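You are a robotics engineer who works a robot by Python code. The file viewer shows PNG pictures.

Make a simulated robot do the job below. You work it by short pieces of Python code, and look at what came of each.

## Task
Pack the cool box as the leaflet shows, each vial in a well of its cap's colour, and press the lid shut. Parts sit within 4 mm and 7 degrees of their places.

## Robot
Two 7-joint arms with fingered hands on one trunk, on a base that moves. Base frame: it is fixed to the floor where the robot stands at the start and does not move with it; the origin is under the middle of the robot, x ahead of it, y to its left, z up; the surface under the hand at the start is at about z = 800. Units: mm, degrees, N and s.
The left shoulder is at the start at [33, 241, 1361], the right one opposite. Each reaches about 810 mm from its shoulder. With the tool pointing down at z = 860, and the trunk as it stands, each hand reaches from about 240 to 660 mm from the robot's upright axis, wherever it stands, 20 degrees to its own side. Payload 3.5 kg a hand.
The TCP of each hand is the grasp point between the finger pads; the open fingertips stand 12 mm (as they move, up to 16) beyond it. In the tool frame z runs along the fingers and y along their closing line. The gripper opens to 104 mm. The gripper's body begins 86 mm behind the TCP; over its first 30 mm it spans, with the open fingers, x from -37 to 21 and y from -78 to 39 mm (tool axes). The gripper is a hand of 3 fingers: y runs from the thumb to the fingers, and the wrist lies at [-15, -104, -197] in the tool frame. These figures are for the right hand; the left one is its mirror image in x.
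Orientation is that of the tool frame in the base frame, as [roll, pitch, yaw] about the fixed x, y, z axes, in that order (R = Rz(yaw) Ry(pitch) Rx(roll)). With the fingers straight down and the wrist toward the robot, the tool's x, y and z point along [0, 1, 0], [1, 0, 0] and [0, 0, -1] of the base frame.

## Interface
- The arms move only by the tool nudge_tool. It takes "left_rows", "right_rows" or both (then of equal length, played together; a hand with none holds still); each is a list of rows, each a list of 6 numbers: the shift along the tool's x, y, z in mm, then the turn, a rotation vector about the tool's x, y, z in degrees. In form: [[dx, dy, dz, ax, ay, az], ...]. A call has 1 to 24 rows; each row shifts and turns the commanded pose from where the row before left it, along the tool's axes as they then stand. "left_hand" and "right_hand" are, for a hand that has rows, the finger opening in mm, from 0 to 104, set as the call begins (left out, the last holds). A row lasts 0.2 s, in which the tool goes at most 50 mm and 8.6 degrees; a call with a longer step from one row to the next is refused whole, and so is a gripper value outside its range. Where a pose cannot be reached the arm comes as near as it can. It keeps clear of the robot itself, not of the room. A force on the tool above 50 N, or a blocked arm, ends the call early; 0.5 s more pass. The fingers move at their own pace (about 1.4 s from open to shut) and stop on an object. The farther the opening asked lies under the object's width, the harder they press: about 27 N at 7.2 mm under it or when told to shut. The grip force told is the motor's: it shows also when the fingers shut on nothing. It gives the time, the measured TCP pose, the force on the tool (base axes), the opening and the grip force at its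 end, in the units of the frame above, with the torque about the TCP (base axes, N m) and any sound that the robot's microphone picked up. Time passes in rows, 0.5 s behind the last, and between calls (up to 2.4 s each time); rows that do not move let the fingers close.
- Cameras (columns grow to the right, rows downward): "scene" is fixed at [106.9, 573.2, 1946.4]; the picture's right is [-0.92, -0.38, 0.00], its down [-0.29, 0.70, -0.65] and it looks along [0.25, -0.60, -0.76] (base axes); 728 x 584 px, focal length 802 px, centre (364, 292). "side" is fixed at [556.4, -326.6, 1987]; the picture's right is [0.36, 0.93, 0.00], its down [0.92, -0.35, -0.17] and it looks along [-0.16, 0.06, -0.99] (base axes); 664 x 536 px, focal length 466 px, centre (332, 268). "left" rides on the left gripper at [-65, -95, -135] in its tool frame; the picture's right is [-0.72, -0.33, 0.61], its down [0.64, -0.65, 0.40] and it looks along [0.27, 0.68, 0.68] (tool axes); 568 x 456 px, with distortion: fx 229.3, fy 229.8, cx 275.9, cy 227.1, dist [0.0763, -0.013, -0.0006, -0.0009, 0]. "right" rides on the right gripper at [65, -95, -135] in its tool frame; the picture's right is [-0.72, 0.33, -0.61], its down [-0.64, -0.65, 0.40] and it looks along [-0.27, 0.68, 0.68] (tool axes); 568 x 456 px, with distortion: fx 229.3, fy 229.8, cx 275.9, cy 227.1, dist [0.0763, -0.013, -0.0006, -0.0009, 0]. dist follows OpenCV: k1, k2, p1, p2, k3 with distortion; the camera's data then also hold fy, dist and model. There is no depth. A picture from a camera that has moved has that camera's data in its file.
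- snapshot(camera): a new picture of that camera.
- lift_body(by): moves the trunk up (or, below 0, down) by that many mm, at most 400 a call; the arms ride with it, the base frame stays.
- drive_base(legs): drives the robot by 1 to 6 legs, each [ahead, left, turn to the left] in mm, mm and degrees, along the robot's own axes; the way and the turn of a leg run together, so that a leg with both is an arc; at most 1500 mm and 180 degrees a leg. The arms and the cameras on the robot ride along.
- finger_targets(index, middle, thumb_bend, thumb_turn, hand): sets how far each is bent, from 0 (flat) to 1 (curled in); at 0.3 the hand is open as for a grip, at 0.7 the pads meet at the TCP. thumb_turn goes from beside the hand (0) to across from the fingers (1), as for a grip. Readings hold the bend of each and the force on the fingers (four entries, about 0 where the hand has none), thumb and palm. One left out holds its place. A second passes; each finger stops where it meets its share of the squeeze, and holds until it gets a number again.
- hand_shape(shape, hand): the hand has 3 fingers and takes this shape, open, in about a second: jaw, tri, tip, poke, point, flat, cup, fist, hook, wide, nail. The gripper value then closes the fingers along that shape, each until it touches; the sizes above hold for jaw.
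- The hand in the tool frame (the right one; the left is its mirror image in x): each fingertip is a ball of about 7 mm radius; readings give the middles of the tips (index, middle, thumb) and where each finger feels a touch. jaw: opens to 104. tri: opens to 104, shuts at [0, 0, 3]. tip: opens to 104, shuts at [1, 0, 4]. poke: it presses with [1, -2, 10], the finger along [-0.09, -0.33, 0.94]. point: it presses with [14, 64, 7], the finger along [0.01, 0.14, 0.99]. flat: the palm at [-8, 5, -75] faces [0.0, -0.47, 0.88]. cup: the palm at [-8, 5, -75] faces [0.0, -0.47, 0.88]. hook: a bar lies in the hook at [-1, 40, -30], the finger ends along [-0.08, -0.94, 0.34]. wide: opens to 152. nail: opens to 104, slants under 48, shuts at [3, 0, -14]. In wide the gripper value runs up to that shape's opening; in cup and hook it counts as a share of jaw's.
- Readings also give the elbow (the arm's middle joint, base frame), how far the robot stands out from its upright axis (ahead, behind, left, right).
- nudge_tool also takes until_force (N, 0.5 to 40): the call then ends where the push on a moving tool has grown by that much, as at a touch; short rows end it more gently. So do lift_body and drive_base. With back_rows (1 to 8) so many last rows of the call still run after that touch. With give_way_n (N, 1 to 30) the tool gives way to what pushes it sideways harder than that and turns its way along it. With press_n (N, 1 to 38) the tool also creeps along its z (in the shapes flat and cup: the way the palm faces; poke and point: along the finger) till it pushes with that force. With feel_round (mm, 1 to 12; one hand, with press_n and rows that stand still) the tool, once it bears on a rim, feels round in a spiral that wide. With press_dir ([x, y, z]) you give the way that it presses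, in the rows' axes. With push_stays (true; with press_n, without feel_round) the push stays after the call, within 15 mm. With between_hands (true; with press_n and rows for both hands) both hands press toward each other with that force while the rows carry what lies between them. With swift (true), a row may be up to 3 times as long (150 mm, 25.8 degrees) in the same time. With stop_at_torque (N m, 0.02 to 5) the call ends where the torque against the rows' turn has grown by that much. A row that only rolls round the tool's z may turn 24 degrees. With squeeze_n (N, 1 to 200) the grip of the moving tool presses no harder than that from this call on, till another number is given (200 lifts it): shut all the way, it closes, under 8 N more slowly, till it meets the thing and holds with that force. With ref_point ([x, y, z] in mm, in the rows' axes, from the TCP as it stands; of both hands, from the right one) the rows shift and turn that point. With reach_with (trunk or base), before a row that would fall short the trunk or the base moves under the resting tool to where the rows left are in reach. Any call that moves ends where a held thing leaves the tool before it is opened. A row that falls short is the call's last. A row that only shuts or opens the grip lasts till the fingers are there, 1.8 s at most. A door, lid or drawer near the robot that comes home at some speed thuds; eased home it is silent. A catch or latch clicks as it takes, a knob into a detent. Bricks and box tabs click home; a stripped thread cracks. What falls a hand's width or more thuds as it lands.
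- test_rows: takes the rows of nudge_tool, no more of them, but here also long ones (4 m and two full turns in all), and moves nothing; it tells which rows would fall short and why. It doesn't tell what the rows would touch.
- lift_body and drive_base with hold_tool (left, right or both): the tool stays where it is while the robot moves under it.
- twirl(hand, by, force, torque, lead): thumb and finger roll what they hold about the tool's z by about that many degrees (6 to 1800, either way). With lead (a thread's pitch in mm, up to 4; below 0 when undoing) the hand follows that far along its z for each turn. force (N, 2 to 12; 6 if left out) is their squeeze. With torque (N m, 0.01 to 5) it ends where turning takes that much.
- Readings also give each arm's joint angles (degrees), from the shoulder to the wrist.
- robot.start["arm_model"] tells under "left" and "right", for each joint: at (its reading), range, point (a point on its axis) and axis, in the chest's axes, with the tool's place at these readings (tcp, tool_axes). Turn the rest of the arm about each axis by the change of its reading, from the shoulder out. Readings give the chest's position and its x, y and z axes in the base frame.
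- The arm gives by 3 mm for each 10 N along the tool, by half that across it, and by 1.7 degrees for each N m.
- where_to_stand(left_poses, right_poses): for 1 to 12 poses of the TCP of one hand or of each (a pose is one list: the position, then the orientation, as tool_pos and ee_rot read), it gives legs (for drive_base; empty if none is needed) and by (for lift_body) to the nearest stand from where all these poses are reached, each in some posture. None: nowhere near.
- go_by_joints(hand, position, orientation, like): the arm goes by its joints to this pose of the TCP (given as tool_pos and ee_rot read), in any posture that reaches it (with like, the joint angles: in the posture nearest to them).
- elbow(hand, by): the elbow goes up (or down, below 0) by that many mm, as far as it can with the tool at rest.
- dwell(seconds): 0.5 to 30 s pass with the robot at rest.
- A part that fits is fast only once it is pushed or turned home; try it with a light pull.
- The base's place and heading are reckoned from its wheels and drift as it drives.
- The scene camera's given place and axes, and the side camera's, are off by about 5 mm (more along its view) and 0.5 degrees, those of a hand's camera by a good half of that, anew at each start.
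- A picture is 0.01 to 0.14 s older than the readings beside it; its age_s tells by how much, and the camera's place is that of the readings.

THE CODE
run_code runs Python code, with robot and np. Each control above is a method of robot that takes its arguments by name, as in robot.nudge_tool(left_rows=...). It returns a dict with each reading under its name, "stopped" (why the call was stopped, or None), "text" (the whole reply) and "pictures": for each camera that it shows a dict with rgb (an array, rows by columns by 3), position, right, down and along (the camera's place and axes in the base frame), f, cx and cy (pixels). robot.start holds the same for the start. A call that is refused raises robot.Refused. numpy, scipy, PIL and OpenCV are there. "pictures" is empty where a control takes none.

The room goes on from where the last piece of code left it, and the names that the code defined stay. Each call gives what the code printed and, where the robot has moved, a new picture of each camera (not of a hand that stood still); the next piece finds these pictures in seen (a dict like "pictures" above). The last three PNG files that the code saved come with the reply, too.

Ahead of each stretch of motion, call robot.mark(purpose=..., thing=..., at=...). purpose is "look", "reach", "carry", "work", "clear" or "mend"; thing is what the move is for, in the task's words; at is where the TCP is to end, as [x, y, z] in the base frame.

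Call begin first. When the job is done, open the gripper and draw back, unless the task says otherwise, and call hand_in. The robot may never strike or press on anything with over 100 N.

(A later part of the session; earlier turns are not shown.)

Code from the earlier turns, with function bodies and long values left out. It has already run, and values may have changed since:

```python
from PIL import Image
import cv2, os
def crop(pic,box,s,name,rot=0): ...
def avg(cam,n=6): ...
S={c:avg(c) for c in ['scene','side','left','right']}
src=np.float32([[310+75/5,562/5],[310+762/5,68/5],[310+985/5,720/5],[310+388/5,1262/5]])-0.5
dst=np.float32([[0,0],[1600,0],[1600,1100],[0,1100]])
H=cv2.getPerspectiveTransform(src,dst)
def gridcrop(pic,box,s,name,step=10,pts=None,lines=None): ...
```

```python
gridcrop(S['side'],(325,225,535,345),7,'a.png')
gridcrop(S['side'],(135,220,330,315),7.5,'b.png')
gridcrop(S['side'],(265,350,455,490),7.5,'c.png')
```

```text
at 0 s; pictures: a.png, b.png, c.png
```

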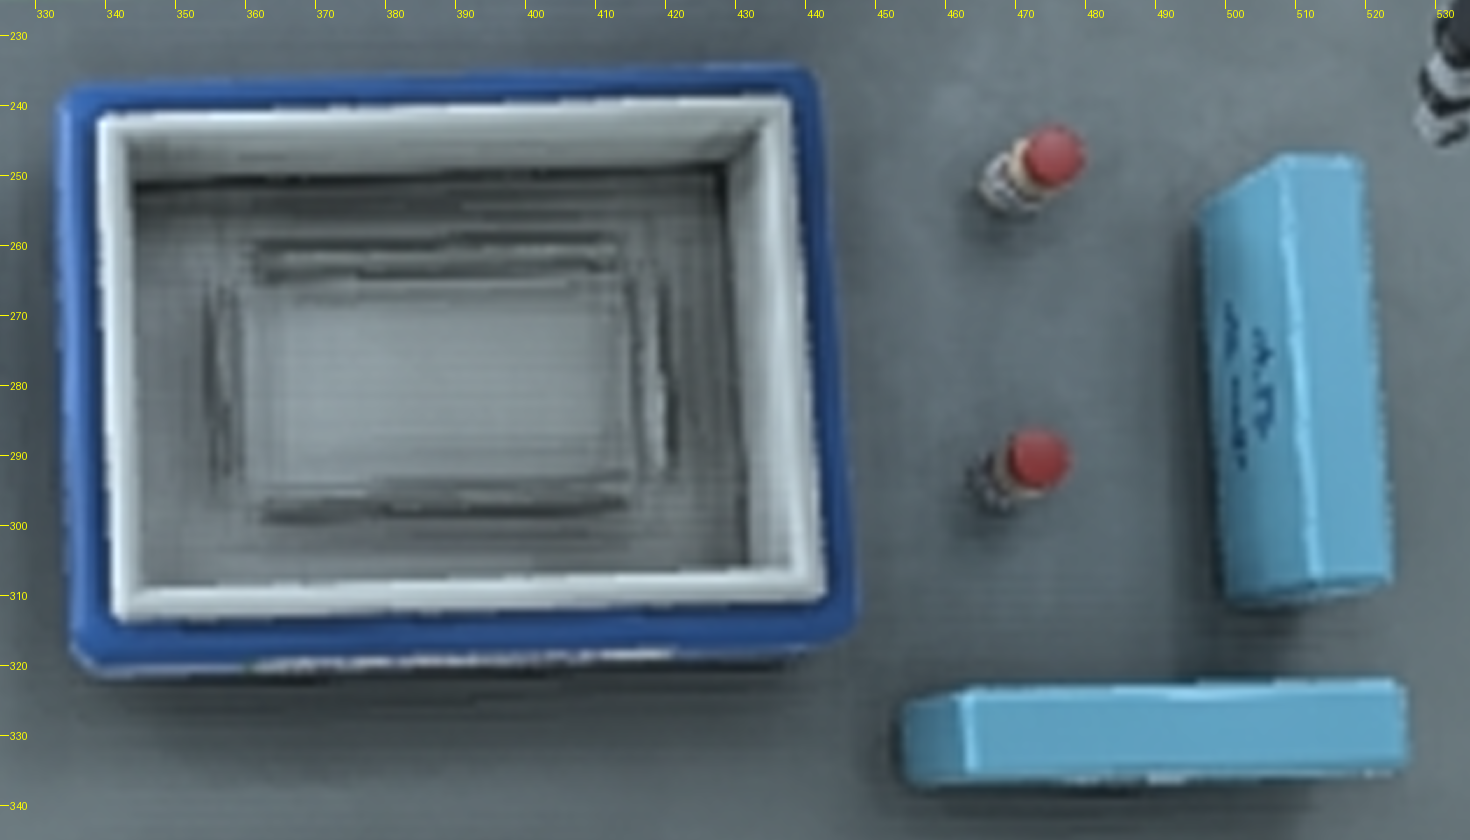

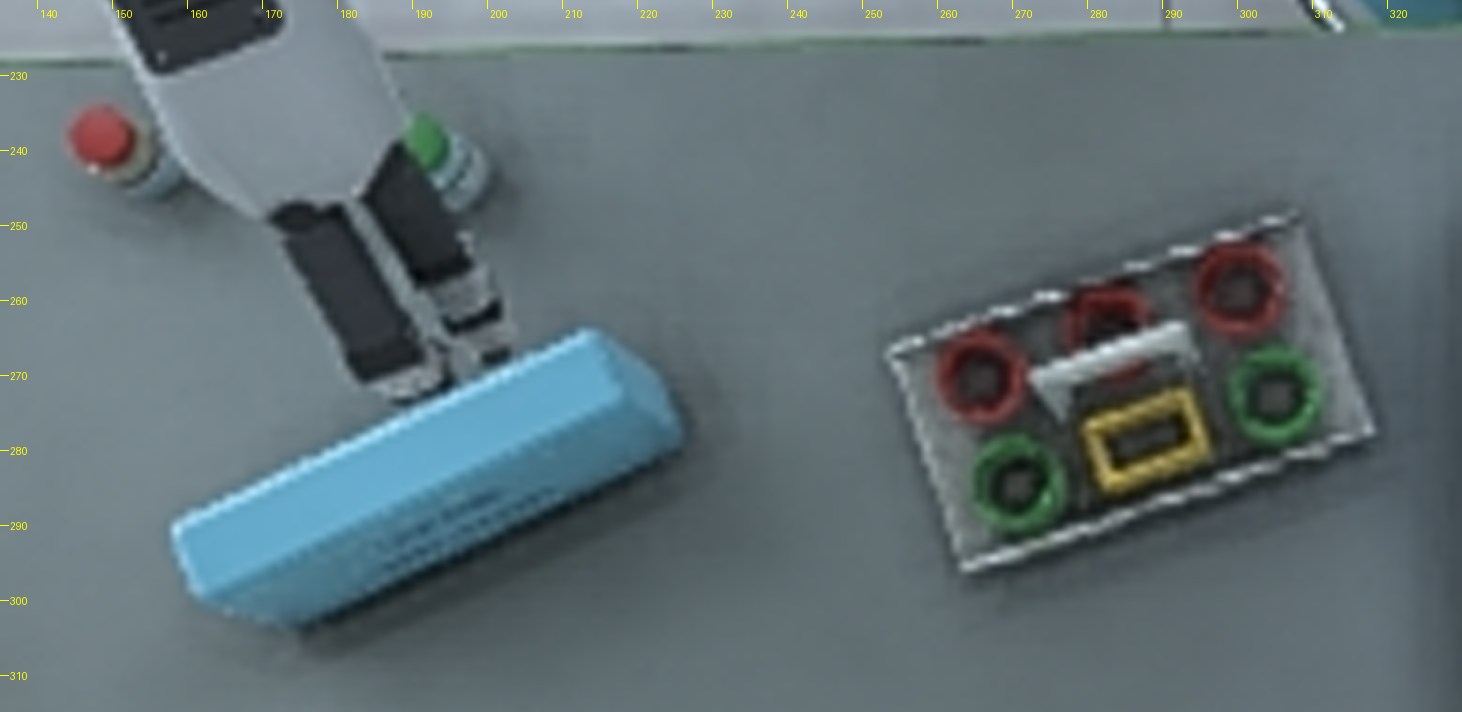

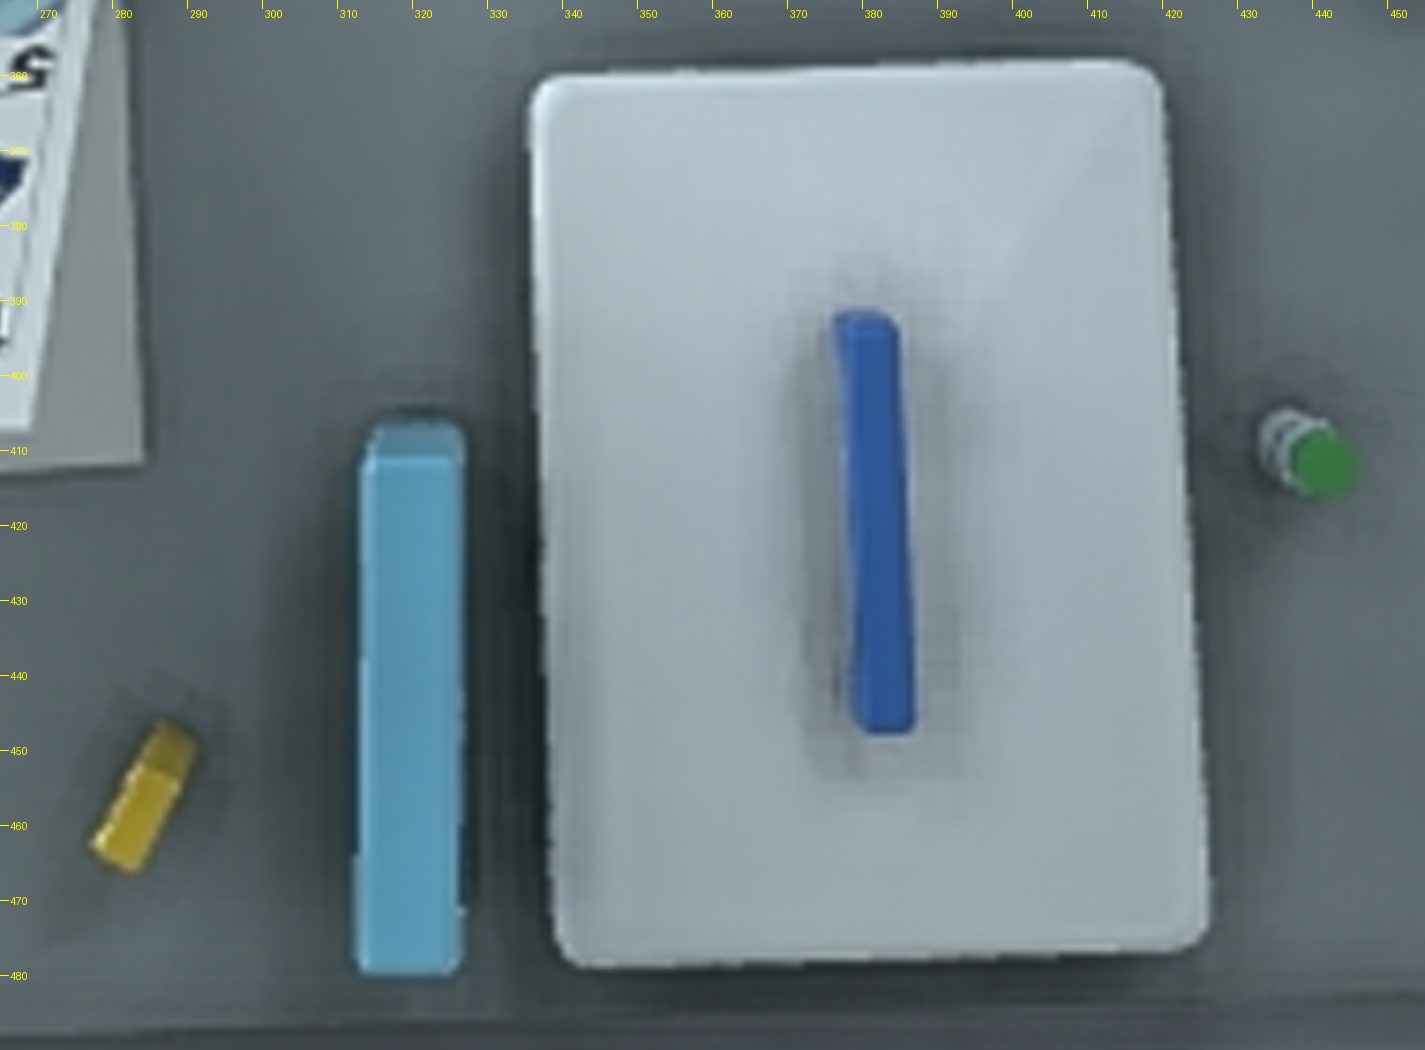

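```python
from scipy.spatial.transform import Rotation as Rot
from scipy.optimize import least_squares
def camR(p):
    R=np.array([p['right'],p['down'],p['along']],float).T
    u,s,vt=np.linalg.svd(R); return u@vt
class Cam:
    def __init__(s,p,corr=None):
        s.p=p; s.R=camR(p); s.t=np.array(p['position'],float)
        if corr is not None:
            s.t=s.t+s.R@corr[:3]; s.R=s.R@Rot.from_rotvec(np.radians(corr[3:6])).as_matrix()
        s.f=p['f']; s.fy=p.get('fy',p['f']); s.cx=p['cx']; s.cy=p['cy']; s.d=p.get('dist',None)
    def dis(s,x,y):
        if s.d is None: return x,y
        k1,k2,p1,p2,k3=s.d; r2=np.minimum(x*x+y*y,4.5); g=1+k1*r2+k2*r2*r2+k3*r2**3
        return x*g+2*p1*x*y+p2*(r2+2*x*x), y*g+p1*(r2+2*y*y)+2*p2*x*y
    def proj(s,X):
        Y=(np.asarray(X,float)-s.t)@s.R
        x,y=s.dis(Y[...,0]/Y[...,2],Y[...,1]/Y[...,2])
        return np.stack([s.f*x+s.cx,s.fy*y+s.cy],-1)
    def ray(s,uv):
        uv=np.asarray(uv,float); xd=(uv[...,0]-s.cx)/s.f; yd=(uv[...,1]-s.cy)/s.fy
        x,y=xd.copy(),yd.copy()
        for i in range(30):
            a,b=s.dis(x,y); x=x+(xd-a)*0.8; y=y+(yd-b)*0.8
        d=np.stack([x,y,np.ones_like(x)],-1)@s.R.T
        return d/np.linalg.norm(d,axis=-1,keepdims=True)
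    def atz(s,uv,z):
        d=s.ray(uv); return s.t+d*((z-s.t[2])/d[...,2])[...,None]
def tri(obs):
    A=np.zeros((3,3));b=np.zeros(3)
    for c,uv in obs:
        d=c.ray(uv); M=np.eye(3)-np.outer(d,d); A+=M; b+=M@c.t
    return np.linalg.solve(A,b)
OB={
'r1':dict(scene=(273.3,471.8),side=(475.7,247.3),left=(390.75,312.5)),
'r2':dict(scene=(231.3,424.2),side=(473.4,290.6),left=(376.5,247.3)),
'g1':dict(scene=(164.6,295.7),side=(441.5,412.1),left=(382.3,120.8),right=(174.9,35.6)),
'g2':dict(scene=(556.9,231.7),right=(157.7,397.2)),
'r3':dict(scene=(588.6,204.7),side=(148.5,238)),
'wA':dict(scene=(446.3,310),side=(300.3,258.3),right=(72.9,206)),
'wB':dict(scene=(455.1,291.9),side=(282.7,263.9),right=(104,227.6)),
'wC':dict(scene=(463.7,274.7),side=(265.8,270.1),right=(132.9,247.1)),
'wG':dict(scene=(426.4,303.1),side=(305.1,272.5)),
'wH':dict(side=(270.7,284.4),right=(151.6,232)),
'tag':dict(scene=(125+1069/7,150+112/7),side=(265+135/7.5,350+818/7.5)),
'h1':dict(scene=(125+803/7,150+697/7),side=(265+872/7.5,350+326/7.5),left=(290+737/4,257/4),right=(200.5,73.5)),
'rimFL':dict(side=(325+824/7,225+598/7),left=(290+504/4,786/4),scene=(120+708/5.5,280+446/5.5)),
'rimFR':dict(side=(325+111/7,225+617/7),right=(643/4.5,492/4.5)),
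'rimNR':dict(side=(325+98/7,225+116/7),scene=(340+596/7,240+628/7)),
'rimNL':dict(side=(325+790/7,225+95/7),left=(290+757/4,1218/4)),
'rh1':dict(scene=(340+722/7,240+265/7),side=(135+1183/7.5,220+332/7.5),right=(478/4.5,853/4.5)),
'rh2':dict(scene=(340+792/7,240+127/7),side=(135+1035/7.5,220+381/7.5)),
'lf5':dict(scene=(340+333/7,240+88/7),right=(893/4.5,912/4.5)),
}
C0={k:Cam(S[k]) for k in S}
for k,o in OB.items():
    X=tri([(C0[c],uv) for c,uv in o.items()])
    print(k,X.round(1),{c:(C0[c].proj(X)-uv).round(1).tolist() for c,uv in o.items()})
gridcrop(S['right'],(120,270,330,456),6,'a.png')
gridcrop(S['left'],(150,160,360,390),5.5,'b.png')
```

```text
r1 [452.5  96.2 854.6] {'scene': [0.2, -0.2], 'side': [0.3, 0.2], 'left': [0.3, 0.4]}
r2 [549.9  47.6 854.1] {'scene': [0.6, -0.1], 'side': [0.5, 0.3], 'left': [0.3, 0.2]}
g1 [ 784.7 -138.1  855.1] {'scene': [1.1, 0.1], 'side': [0.8, 0.3], 'left': [-0.4, -0.8], 'right': [-0.3, 0.7]}
g2 [ 179.  -559.2  857.8] {'scene': [1.2, 0.3], 'right': [1.4, -2.4]}
r3 [ 140.9 -653.1  861.1] {'scene': [0.5, -0.2], 'side': [0.3, 0.3]}
wA [ 317.1 -320.9  827.2] {'scene': [1.1, 0.5], 'side': [-0.1, 0.5], 'right': [0.1, -0.9]}
wB [ 315.3 -367.   828.3] {'scene': [1.4, 0.4], 'side': [0.1, 0.7], 'right': [0.2, -0.9]}
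wC [ 314.5 -412.7  828.5] {'scene': [1.0, 0.3], 'side': [-0.2, 0.5], 'right': [-0.2, -0.9]}
wG [ 356. -321.  830.] {'scene': [0.7, -0.1], 'side': [0.4, 0.3]}
wH [ 351.7 -414.3  824.7] {'side': [-0.5, 0.3], 'right': [-1.0, -0.4]}
tag [ 748.9 -518.1  865.4] {'scene': [1.3, 0.0], 'side': [0.8, 0.8]}
h1 [ 691.9 -256.6  893.4] {'scene': [1.4, 1.1], 'side': [0.9, 1.0], 'left': [0.9, -1.1], 'right': [0.1, -0.3]}
rimFL [566.6 -50.  885.9] {'side': [0.3, 0.2], 'left': [-0.0, -0.9], 'scene': [0.8, 0.8]}
rimFR [ 486.  -277.1  892.4] {'side': [0.1, -0.1], 'right': [0.2, 0.1]}
rimNR [ 325.  -218.5  889.7] {'side': [0.4, 0.4], 'scene': [0.8, -0.1]}
rimNL [403.7   5.5 894. ] {'side': [0.3, 0.2], 'left': [1.1, 0.3]}
rh1 [ 335.9 -343.6  883.1] {'scene': [0.8, 0.3], 'side': [-0.2, 0.6], 'right': [-0.6, -0.8]}
rh2 [ 334.4 -391.6  887.9] {'scene': [0.5, -0.1], 'side': [0.3, 0.3]}
lf5 [ 477.1 -434.9  801.7] {'scene': [-0.1, -0.2], 'right': [-0.2, 0.1]}
at 0 s; pictures: a.png, b.png
```

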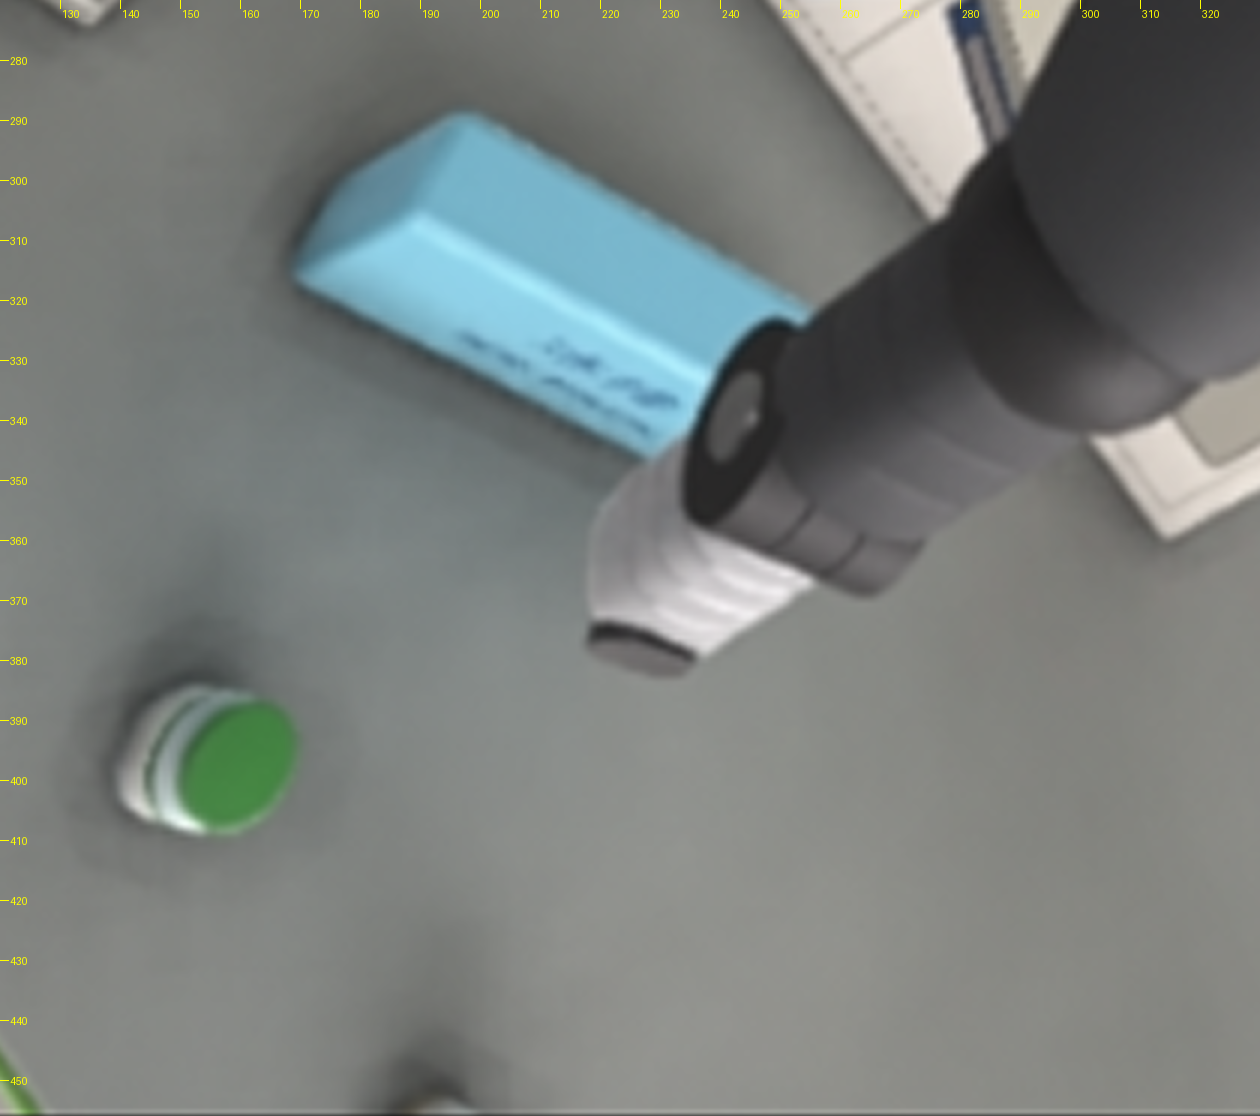

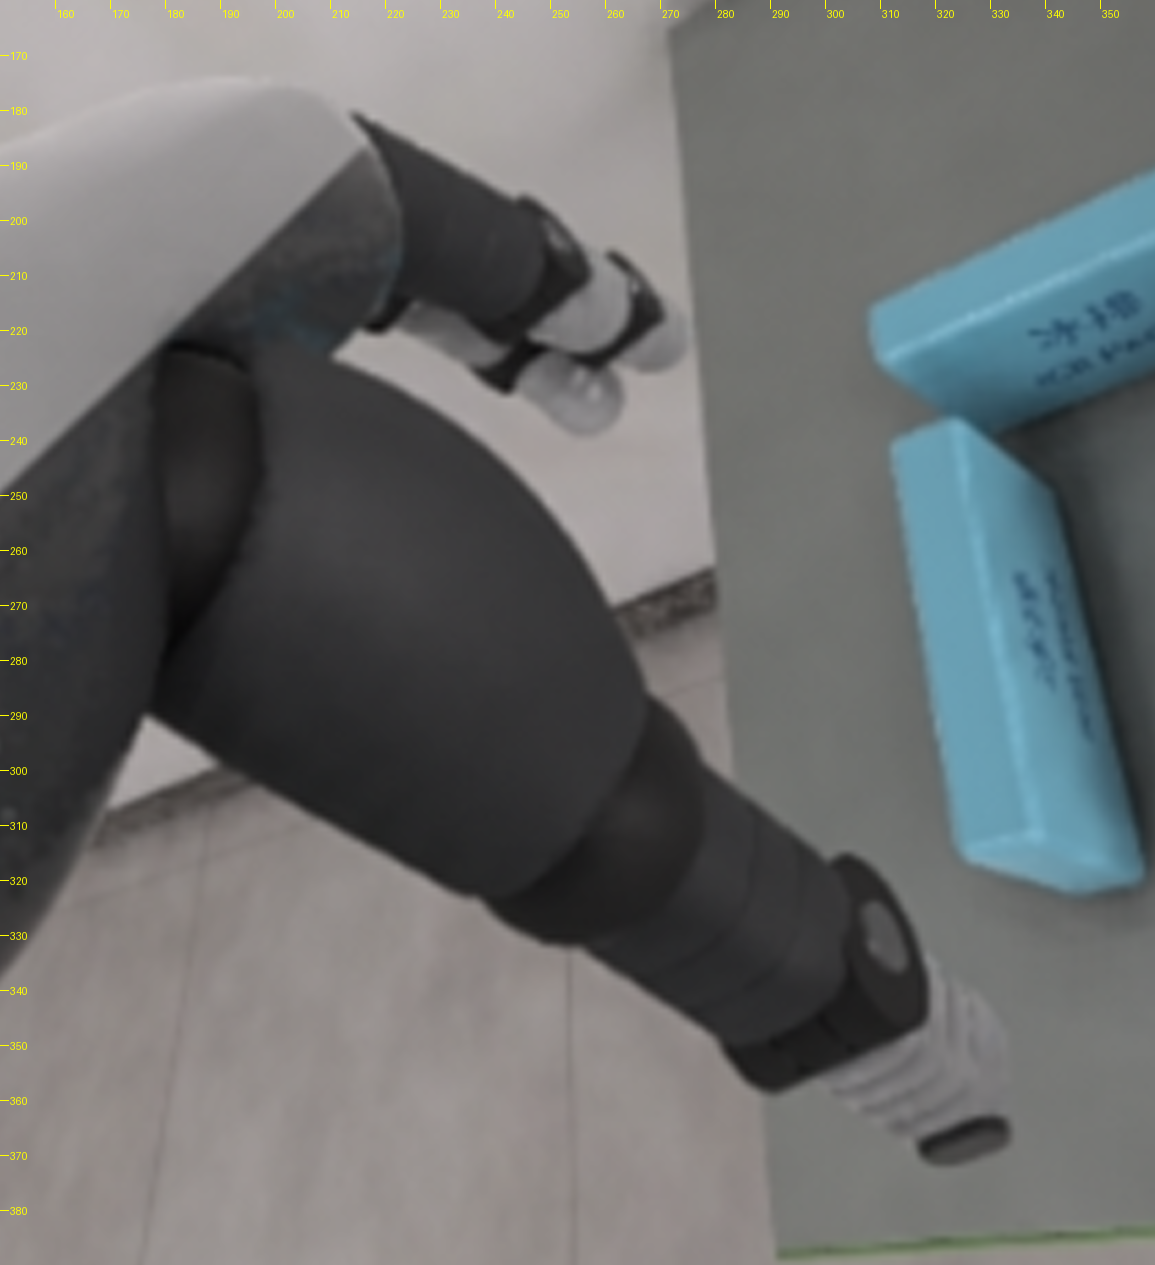

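```python
OB['g2']['right']=(120+238/6,270+763/6)
cs,cd,cl,cr=C0['scene'],C0['side'],C0['left'],C0['right']
def sd(x,y,box,s): return (box[0]+x/s,box[1]+y/s)
# pack top corners in side camera
for nm,pts in dict(P1=[sd(*p,(325,225),7) for p in [(1280,154),(1362,154),(1392,580),(1310,582)]],
 P2=[sd(*p,(325,225),7) for p in [(965,688),(1405,679),(1410,770),(970,780)]],
 P3=[sd(*p,(135,220),7.5) for p in [(168,523),(595,324),(628,405),(197,603)]],
 P4=[sd(*p,(265,350),7.5) for p in [(360,460),(463,460),(461,975),(356,975)]]).items():
    X=cd.atz(np.array(pts),882); print(nm,X[:,:2].round(0).tolist(),X.mean(0).round(1),np.linalg.norm(X-np.roll(X,1,0),axis=1).round(1))
print(tri([(cs,sd(612,1160,(120,280),5.5)),(cd,sd(1280,154,(325,225),7)),(cl,sd(195,1248,(290,0),4))]))
print(tri([(cs,sd(582,1366,(120,280),5.5)),(cl,sd(222,1290,(290,0),4))]))
print(tri([(cs,sd(655,1298,(120,280),5.5)),(cl,sd(273,1280,(290,0),4))]))
print('floor far-left',tri([(cd,sd(748,570,(325,225),7)),(cl,sd(585,862,(290,0),4))]))
print('lid',cd.atz(np.array([sd(*p,(265,350),7.5) for p in [(530,76),(1158,58),(1213,950),(556,970)]]),845).round(0))
print('table edge',cd.atz(np.array([[60,231],[535,218.5],[585,478],[45,493]]),802).round(0))
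```

```text
P1 [[481.0, 159.0], [492.0, 185.0], [629.0, 132.0], [620.0, 106.0]] [555.6 145.6 882. ] [148.2  28.4 147.5  27.8]
P2 [[611.0, -17.0], [661.0, 122.0], [689.0, 111.0], [639.0, -28.0]] [650.2  46.9 882. ] [ 30.6 148.3  30.3 147.6]
P3 [[277.0, -665.0], [264.0, -518.0], [293.0, -516.0], [304.0, -664.0]] [ 284.5 -591.   882. ] [ 27.7 147.8  28.8 148.2]
P4 [[671.0, -417.0], [682.0, -388.0], [820.0, -441.0], [809.0, -470.0]] [ 745.6 -429.1  882. ] [147.4  31.3 147.4  31.2]
[483.86902943 158.70573948 884.48206884]
[493.32598483 183.72625208 799.63844326]
[484.08672979 159.31574665 801.43389328]
floor far-left [547.48092584 -57.52459514 828.40398191]
lid [[ 584. -328.  845.]
 [ 651. -138.  845.]
 [ 905. -227.  845.]
 [ 838. -417.  845.]]
table edge [[   17.  -881.   802.]
 [  432.   293.   802.]
 [ 1057.   129.   802.]
 [  626. -1085.   802.]]
at 0 s; pictures: none, as the robot has not moved
```

```python
from scipy.ndimage import map_coordinates, gaussian_filter
def Rz(a):
    a=np.radians(a); return np.array([[np.cos(a),-np.sin(a),0],[np.sin(a),np.cos(a),0],[0,0,1.]])
# primitives: ('box',c,R,half,r) ; ('cyl',c,R,rad,halfh) ; ('ring',c,R,rad,0) circle only ; ('line',c,R,halfvec,0)
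def contour_spec(pr,ct,sp=8):
    """returns spec (unit coords u, normals n) so that X=c+R(u*(half-r)+n*r)"""
    k,c,R,h,r=pr[:5]; cl=(ct-c)@R; U=[];N=[];T=[]
    if k=='box':
        hi=np.array(h)-r
        for a in range(3):
            b,d=(a+1)%3,(a+2)%3
            m=int(max(1,2*hi[a]//sp)); ts=(np.arange(m)+0.5)/m*2-1
            if hi[a]<1.5: continue
            ts=ts*max(0.3,(hi[a]-1.5)/hi[a])
            for sb in(-1,1):
                for sc in(-1,1):
                    v=np.array([sb*hi[b]-cl[b],sc*hi[d]-cl[d]]); L=np.linalg.norm(v); e=v/L
                    for sg in(-1,1):
                        n=-r/L*e+sg*np.sqrt(max(0,1-(r/L)**2))*np.array([-e[1],e[0]])
                        if n[0]*sb>=0 and n[1]*sc>=0:
                            for t in ts:
                                u=np.zeros(3);nn=np.zeros(3);tt=np.zeros(3);u[a]=t;u[b]=sb;u[d]=sc;nn[b]=n[0];nn[d]=n[1];tt[a]=1
                                U.append(u);N.append(nn);T.append(tt)
    elif k=='cyl':
        rad,hh=h,r; L=np.hypot(cl[0],cl[1]); a0=np.arctan2(cl[1],cl[0]); da=np.arccos(min(1,rad/L))
        for a in np.arange(0,2*np.pi,2*np.pi/16):
            facing=np.cos(a-a0)>np.cos(da)
            if facing and len(pr)>5 and 'top' in pr[5]: continue
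            U.append([np.cos(a),np.sin(a),-1 if facing else 1]);N.append([np.cos(a),np.sin(a),0]);T.append([-np.sin(a),np.cos(a),0])
        if hh>2:
            m=int(max(1,2*hh//sp))
            for a in(a0+da,a0-da):
                for t in (np.arange(m)+0.5)/m*2-1:
                    U.append([np.cos(a),np.sin(a),t]);N.append([np.cos(a),np.sin(a),0]);T.append([0,0,1])
    return np.array(U,float).reshape(-1,3),np.array(N,float).reshape(-1,3),np.array(T,float).reshape(-1,3)
def spec_pts(pr,U,N):
    k,c,R,h,r=pr[:5]
    if k=='box': return c+(U*(np.array(h)-r)+N*r)@R.T
    return c+(U*np.array([h,h,r]))@R.T
def occluded(X,ct,prims,skip):
    occ=np.zeros(len(X),bool)
    for nm,pr in prims.items():
        if nm==skip or (len(pr)>5 and 'ghost' in pr[5]): continue
        k,c,R,h,r=pr[:5]
        hh=np.array(h)-0.35*r+0.3 if k=='box' else np.array([h*.9,h*.9,r])
        o=(ct-c)@R; d=(X-ct)@R; d=np.where(abs(d)<1e-9,1e-9,d)
        t1=(-hh-o)/d;t2=(hh-o)/d; tn=np.minimum(t1,t2).max(1); tf=np.maximum(t1,t2).min(1)
        occ|=(tn<tf)&(tn<1-0.5/np.linalg.norm(d,axis=1))&(tf>0)
    return occ
def prep(p):
    if 'lin' not in p:
        p['lin']=gaussian_filter(p['rgb'].astype(np.float32),(0.5,0.5,0))
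    return p['lin']
def measure(p,uv,n,rng=2.5):
    im=prep(p); s=np.arange(-rng-0.5,rng+0.51,0.25); t=np.stack([-n[:,1],n[:,0]],1)
    prof=0
    for w in(-1,0,1):
        q=uv[:,None,:]+n[:,None,:]*s[None,:,None]+w*0.8*t[:,None,:]-0.5
        prof=prof+np.stack([map_coordinates(im[...,c],[q[...,1],q[...,0]],order=1,mode='nearest') for c in range(3)],-1)/3
    d=prof[:,4:]-prof[:,:-4]; ss=s[2:-2]
    lum=d.mean(-1,keepdims=True); g=np.sqrt(((d-lum)**2).sum(-1)*3+lum[...,0]**2)
    gw=g*np.exp(-0.5*(ss/(rng*0.9))**2)
    i=gw.argmax(1); off=np.zeros(len(uv)); st=np.zeros(len(uv))
    for j in range(len(uv)):
        k=i[j]
        while 0<k<len(ss)-1 and max(g[j,k-1],g[j,k+1])>g[j,k]: k+=1 if g[j,k+1]>g[j,k-1] else -1
        if k==0 or k==len(ss)-1: continue
        a,b=max(0,k-4),min(len(ss),k+5); w=np.clip(g[j,a:b]-0.6*g[j,k],0,None)
        off[j]=(w*ss[a:b]).sum()/max(w.sum(),1e-6); st[j]=g[j,k]
    return off,st
def inmask(p,uv):
    Hh,W=p['rgb'].shape[:2]
    ok=(uv[:,0]>4)&(uv[:,0]<W-4)&(uv[:,1]>4)&(uv[:,1]<Hh-4)
    for poly in p.get('masks',[]):
        c=np.float32(poly); ok&=np.array([cv2.pointPolygonTest(c,(float(a),float(b)),False)<0 for a,b in uv],bool)
    return ok
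def collect(view,cam,prims,use,rng,minst=8):
    out=[]
    for nm,pr in prims.items():
        if not use(nm): continue
        if ((pr[1]-cam.t)@cam.R)[2]<20: continue
        U,N,T=contour_spec(pr,cam.t)
        if len(U)==0: continue
        X=spec_pts(pr,U,N); Y=(X-cam.t)@cam.R
        uv=cam.proj(X); tt=cam.proj(X+0.5*T@pr[2].T)-uv; tl=np.linalg.norm(tt,axis=1); tt/=tl[:,None]+1e-9
        n=np.stack([tt[:,1],-tt[:,0]],1)
        ok=inmask(view,uv)&~occluded(X,cam.t,prims,nm)&(Y[:,2]>20)&(np.hypot(Y[:,0],Y[:,1])<1.7*Y[:,2])
        if len(pr)>5 and 'nobot' in pr[5]: ok&=U[:,2]>-0.99
        if len(pr)>5 and 'toponly' in pr[5]: ok&=U[:,2]>0.99
        if not ok.any(): continue
        U,N,uv,n=U[ok],N[ok],uv[ok],n[ok]
        off,st=measure(view,uv,n,rng); g=st>minst
        if g.any(): out.append((nm,U[g],N[g],uv[g]+n[g]*off[g,None],n[g],np.where(U[g][:,2]<-0.99,0.5,1.0)))
    return out
def getcam(v,Pm):
    c=v['cam']; corr=np.array([Pm[c+'.'+a] for a in('x','y','z','a','b','c')])
    if 'id' in v and v['id']+'.x' in Pm: corr=corr+np.array([Pm[v['id']+'.'+a] for a in('x','y','z','a','b','c')])
    return Cam(v,corr)
def fit(Pm,free,views,model,prior={},rngs=(3,2.5,2,2),use=lambda v,n:True,verbose=True,extra=None):
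    Pm=dict(Pm)
    for rng in rngs:
        obs=[(v,collect(v,getcam(v,Pm),model(Pm,v),lambda n:use(v,n),rng)) for v in views]
        def res(x,split=False):
            Q=dict(Pm); Q.update(zip(free,x)); r=[];lab=[]
            for v,ob in obs:
                if not ob: continue
                cam=getcam(v,Q); pr=model(Q,v)
                X=np.concatenate([spec_pts(pr[o[0]],o[1],o[2]) for o in ob])
                e=((cam.proj(X)-np.concatenate([o[3] for o in ob]))*np.concatenate([o[4] for o in ob])).sum(1)
                if split: lab.append((v.get('id',v['cam']),len(e),round(float(np.median(abs(e))),2)))
                e=e*np.concatenate([o[5] for o in ob])
                e=np.sign(e)*np.sqrt(np.log1p((e/0.4)**2))*0.6*v.get('w',1)
                r.append(e)
            if split: return lab
            r.append(np.array([(Q[k]-m)/s for k,(m,s) in prior.items() if k in free]))
            r.append(np.array([(Q[k]-Pm[k])/30 for k in free]))
            if extra: r.append(extra(Q))
            return np.concatenate(r)
        so=least_squares(res,[Pm[k] for k in free],method='lm',max_nfev=12*len(free)+50,diff_step=None)
        Pm.update(zip(free,so.x))
    try: sig=np.sqrt(np.diag(np.linalg.inv(so.jac.T@so.jac)))
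    except Exception: sig=np.zeros(len(free))
    if verbose:
        print(res(so.x,True)); print('; '.join('%s %.2f±%.2f'%(k,Pm[k],s) for k,s in zip(free,sig)))
    return Pm
def overlay(v,Pm,model,box,s,name,use=lambda n:True,allv=False):
    cam=getcam(v,Pm); prims=model(Pm,v); pts=[]
    for nm,pr in prims.items():
        if not use(nm): continue
        U,N,T=contour_spec(pr,cam.t,4)
        if len(U)==0: continue
        X=spec_pts(pr,U,N); Y=(X-cam.t)@cam.R
        ok=(Y[:,2]>20)&(np.hypot(Y[:,0],Y[:,1])<1.7*Y[:,2])
        if not allv: ok&=~occluded(X,cam.t,prims,nm)
        pts+=list(cam.proj(X[ok]))
    gridcrop(v,box,s,name,20,pts=pts)
M={}
for c in S:
    S[c]['cam']=c; S[c]['id']=c+'0'
    for a in 'xyzabc': M[c+'.'+a]=0.
M.update({'z0':801.,'pL':150.,'pW':28.,'pH':82.,'pr':3.,
 'P1.x':555.6,'P1.y':145.6,'P1.a':-21.,'P2.x':650.2,'P2.y':46.9,'P2.a':70.2,'P3.x':284.5,'P3.y':-591.,'P3.a':94.7,'P4.x':745.6,'P4.y':-429.1,'P4.a':-21.,
 'B.x':445.3,'B.y':-135.,'B.a':-19.3,'bW':194.,'bL':262.,'bH':78.,'br':6.,'rW':171.,'rL':239.,'rH':90.,'rt':9.,'rr':2.,
 'L.x':744.5,'L.y':-277.5,'L.a':70.7,'lW':202.,'lL':270.,'lH':42.,'lr':7.,'hL':120.,'hW':15.,'hH':92.,'hT':12.,
 'vH':54.,'cR':10.,'cH':8.,'vR':12.,
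 'T.x':749.,'T.y':-518.,'T.a':-48.,'tL':30.,'tW':14.,'tH':60.,
 'K.x':335.,'K.y':-367.,'K.a':-1.,'kp':46.,'kq':19.5,'kR':16.,'kH':27.,'khL':52.,'khW':8.,'khH':83.,'kL':146.,'kW':78.,'kT':8.})
for k,xy in dict(r1=(452.5,96.2),r2=(549.9,47.6),g1=(784.7,-138.1),g2=(179,-560),r3=(141,-654)).items(): M[k+'.x'],M[k+'.y']=xy
def boxprims(Q,o):
    z0=Q['z0']; R=Rz(Q['B.a']); c=np.array([Q['B.x'],Q['B.y'],z0]); t=Q['rt']
    o['Bblue']=('box',c+[0,0,Q['bH']/2],R,(Q['bW']/2,Q['bL']/2,Q['bH']/2),Q['br'],'ghost')
    hz=(Q['rH']-Q['bH']+4)/2
    for s in(-1,1):
        o['Bx%d'%s]=('box',c+R@[s*(Q['rW']-t)/2,0,Q['rH']-hz],R,(t/2,Q['rL']/2,hz),Q['rr'],'toponly')
        o['By%d'%s]=('box',c+R@[0,s*(Q['rL']-t)/2,Q['rH']-hz],R,(Q['rW']/2,t/2,hz),Q['rr'],'toponly')
        o['occx%d'%s]=('box',c+R@[s*(Q['bW']+Q['rW']-2*t-4)/4,0,Q['bH']/2-2],R,((Q['bW']-Q['rW']+2*t-8)/4,Q['bL']/2-4,Q['bH']/2-2),1)
        o['occy%d'%s]=('box',c+R@[0,s*(Q['bL']+Q['rL']-2*t-4)/4,Q['bH']/2-2],R,(Q['bW']/2-4,(Q['bL']-Q['rL']+2*t-8)/4,Q['bH']/2-2),1)
def objpose(Q,k,zdef):
    R=Rz(Q.get(k+'.a',0))@Rot.from_rotvec(np.radians([Q.get(k+'.rx',0),Q.get(k+'.ry',0),0])).as_matrix()
    return np.array([Q[k+'.x'],Q[k+'.y'],Q.get(k+'.z',zdef)]),R
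def lidprims(Q,o,k='L'):
    c,R=objpose(Q,k,Q['z0'])
    o[k+'body']=('box',c+R@[0,0,Q['lH']/2],R,(Q['lW']/2,Q['lL']/2,Q['lH']/2),Q['lr'])
    o[k+'bar']=('box',c+R@[0,0,Q['hH']-Q['hT']/2],R,(Q['hW']/2,Q['hL']/2,Q['hT']/2),2.,'toponly')
    for s in(-1,1):
        hz=(Q['hH']-Q['hT']-Q['lH'])/2
        o[k+'post%d'%s]=('box',c+R@[0,s*(Q['hL']/2-6),Q['lH']+hz],R,(Q['hW']/2,6,hz),2.,'nobot')
def rackprims(Q,o,k='K'):
    c,R=objpose(Q,k,Q['z0'])
    for i,(a,b) in enumerate([(-1,1),(-1,0),(-1,-1),(1,1),(1,-1)]):
        o[k+'w%d'%i]=('cyl',c+R@[a*Q['kq'],b*Q['kp'],(Q['kH']+3)/2],R,Q['kR'],(Q['kH']-3)/2,'')
    o[k+'bar']=('box',c+R@[0,0,Q['khH']-4],R,(Q['khW']/2,Q['khL']/2,4),1.,'toponly')
    o[k+'yel']=('box',c+R@[Q.get('kyq',19.5),0,(Q.get('kyH',27)+3)/2],R,(Q.get('kyW',24)/2,Q.get('kyL',38)/2,(Q.get('kyH',27)-3)/2),0.5,'')
def packprim(Q,o,k):
    c,R=objpose(Q,k,Q['z0']); o[k]=('box',c+R@[0,0,Q['pH']/2],R,(Q['pL']/2,Q['pW']/2,Q['pH']/2),Q['pr'])
def vialprims(Q,o,k):
    c,R=objpose(Q,k,Q['z0'])
    o[k+'cap']=('cyl',c+R@[0,0,Q['vH']-Q['cH']/2],R,Q['cR'],Q['cH']/2)
    o[k+'body']=('cyl',c+R@[0,0,19],R,Q['vR'],15,'side')
def tagprim(Q,o,k='T'):
    c,R=objpose(Q,k,Q['z0']); o[k]=('box',c+R@[0,0,Q['tH']/2],R,(Q['tL']/2,Q['tW']/2,Q['tH']/2),1.5)
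ALL=['B','L','K','T','P1','P2','P3','P4','r1','r2','r3','g1','g2']
def model(Q,v):
    o={}
    for k in v.get('objs',ALL):
        if k[0]=='B': boxprims(Q,o)
        elif k[0]=='L': lidprims(Q,o,k)
        elif k[0]=='K': rackprims(Q,o,k)
        elif k[0]=='T': tagprim(Q,o,k)
        elif k[0]=='P': packprim(Q,o,k)
        else: vialprims(Q,o,k)
    return o
S['scene']['masks']=[[(188,348),(225,310),(275,295),(325,266),(362,268),(370,290),(368,330),(400,470),(420,584),(325,584),(320,455),(305,412),(278,388),(255,358),(222,368),(212,380),(190,368)]]
S['side']['masks']=[[(150,220),(192,220),(193,240),(206,264),(186,277),(158,245)]]
HANDMASK_L=[(0,225),(200,170),(230,182),(280,215),(278,240),(262,260),(285,298),(322,322),(338,372),(318,376),(230,330),(178,296),(100,390),(60,456),(0,456)]
S['left']['masks']=[HANDMASK_L]
HANDMASK_R=[(552-a,b+(6 if b>280 else 3)) for a,b in HANDMASK_L]; HANDMASK_R[0]=(568,225);HANDMASK_R[-1]=(568,456)
S['right']['masks']=[HANDMASK_R,[(198,202),(318,103),(400,310),(315,362)]]
overlay(S['scene'],M,model,(120,150,500,540),3.5,'a.png',lambda n:n[:3]!='occ')
overlay(S['side'],M,model,(240,220,540,490),5,'b.png',lambda n:n[:3]!='occ')
overlay(S['left'],M,model,(290,0,568,345),4,'c.png',lambda n:n[:3]!='occ')
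```

```text
at 0 s; pictures: a.png, b.png, c.png
```

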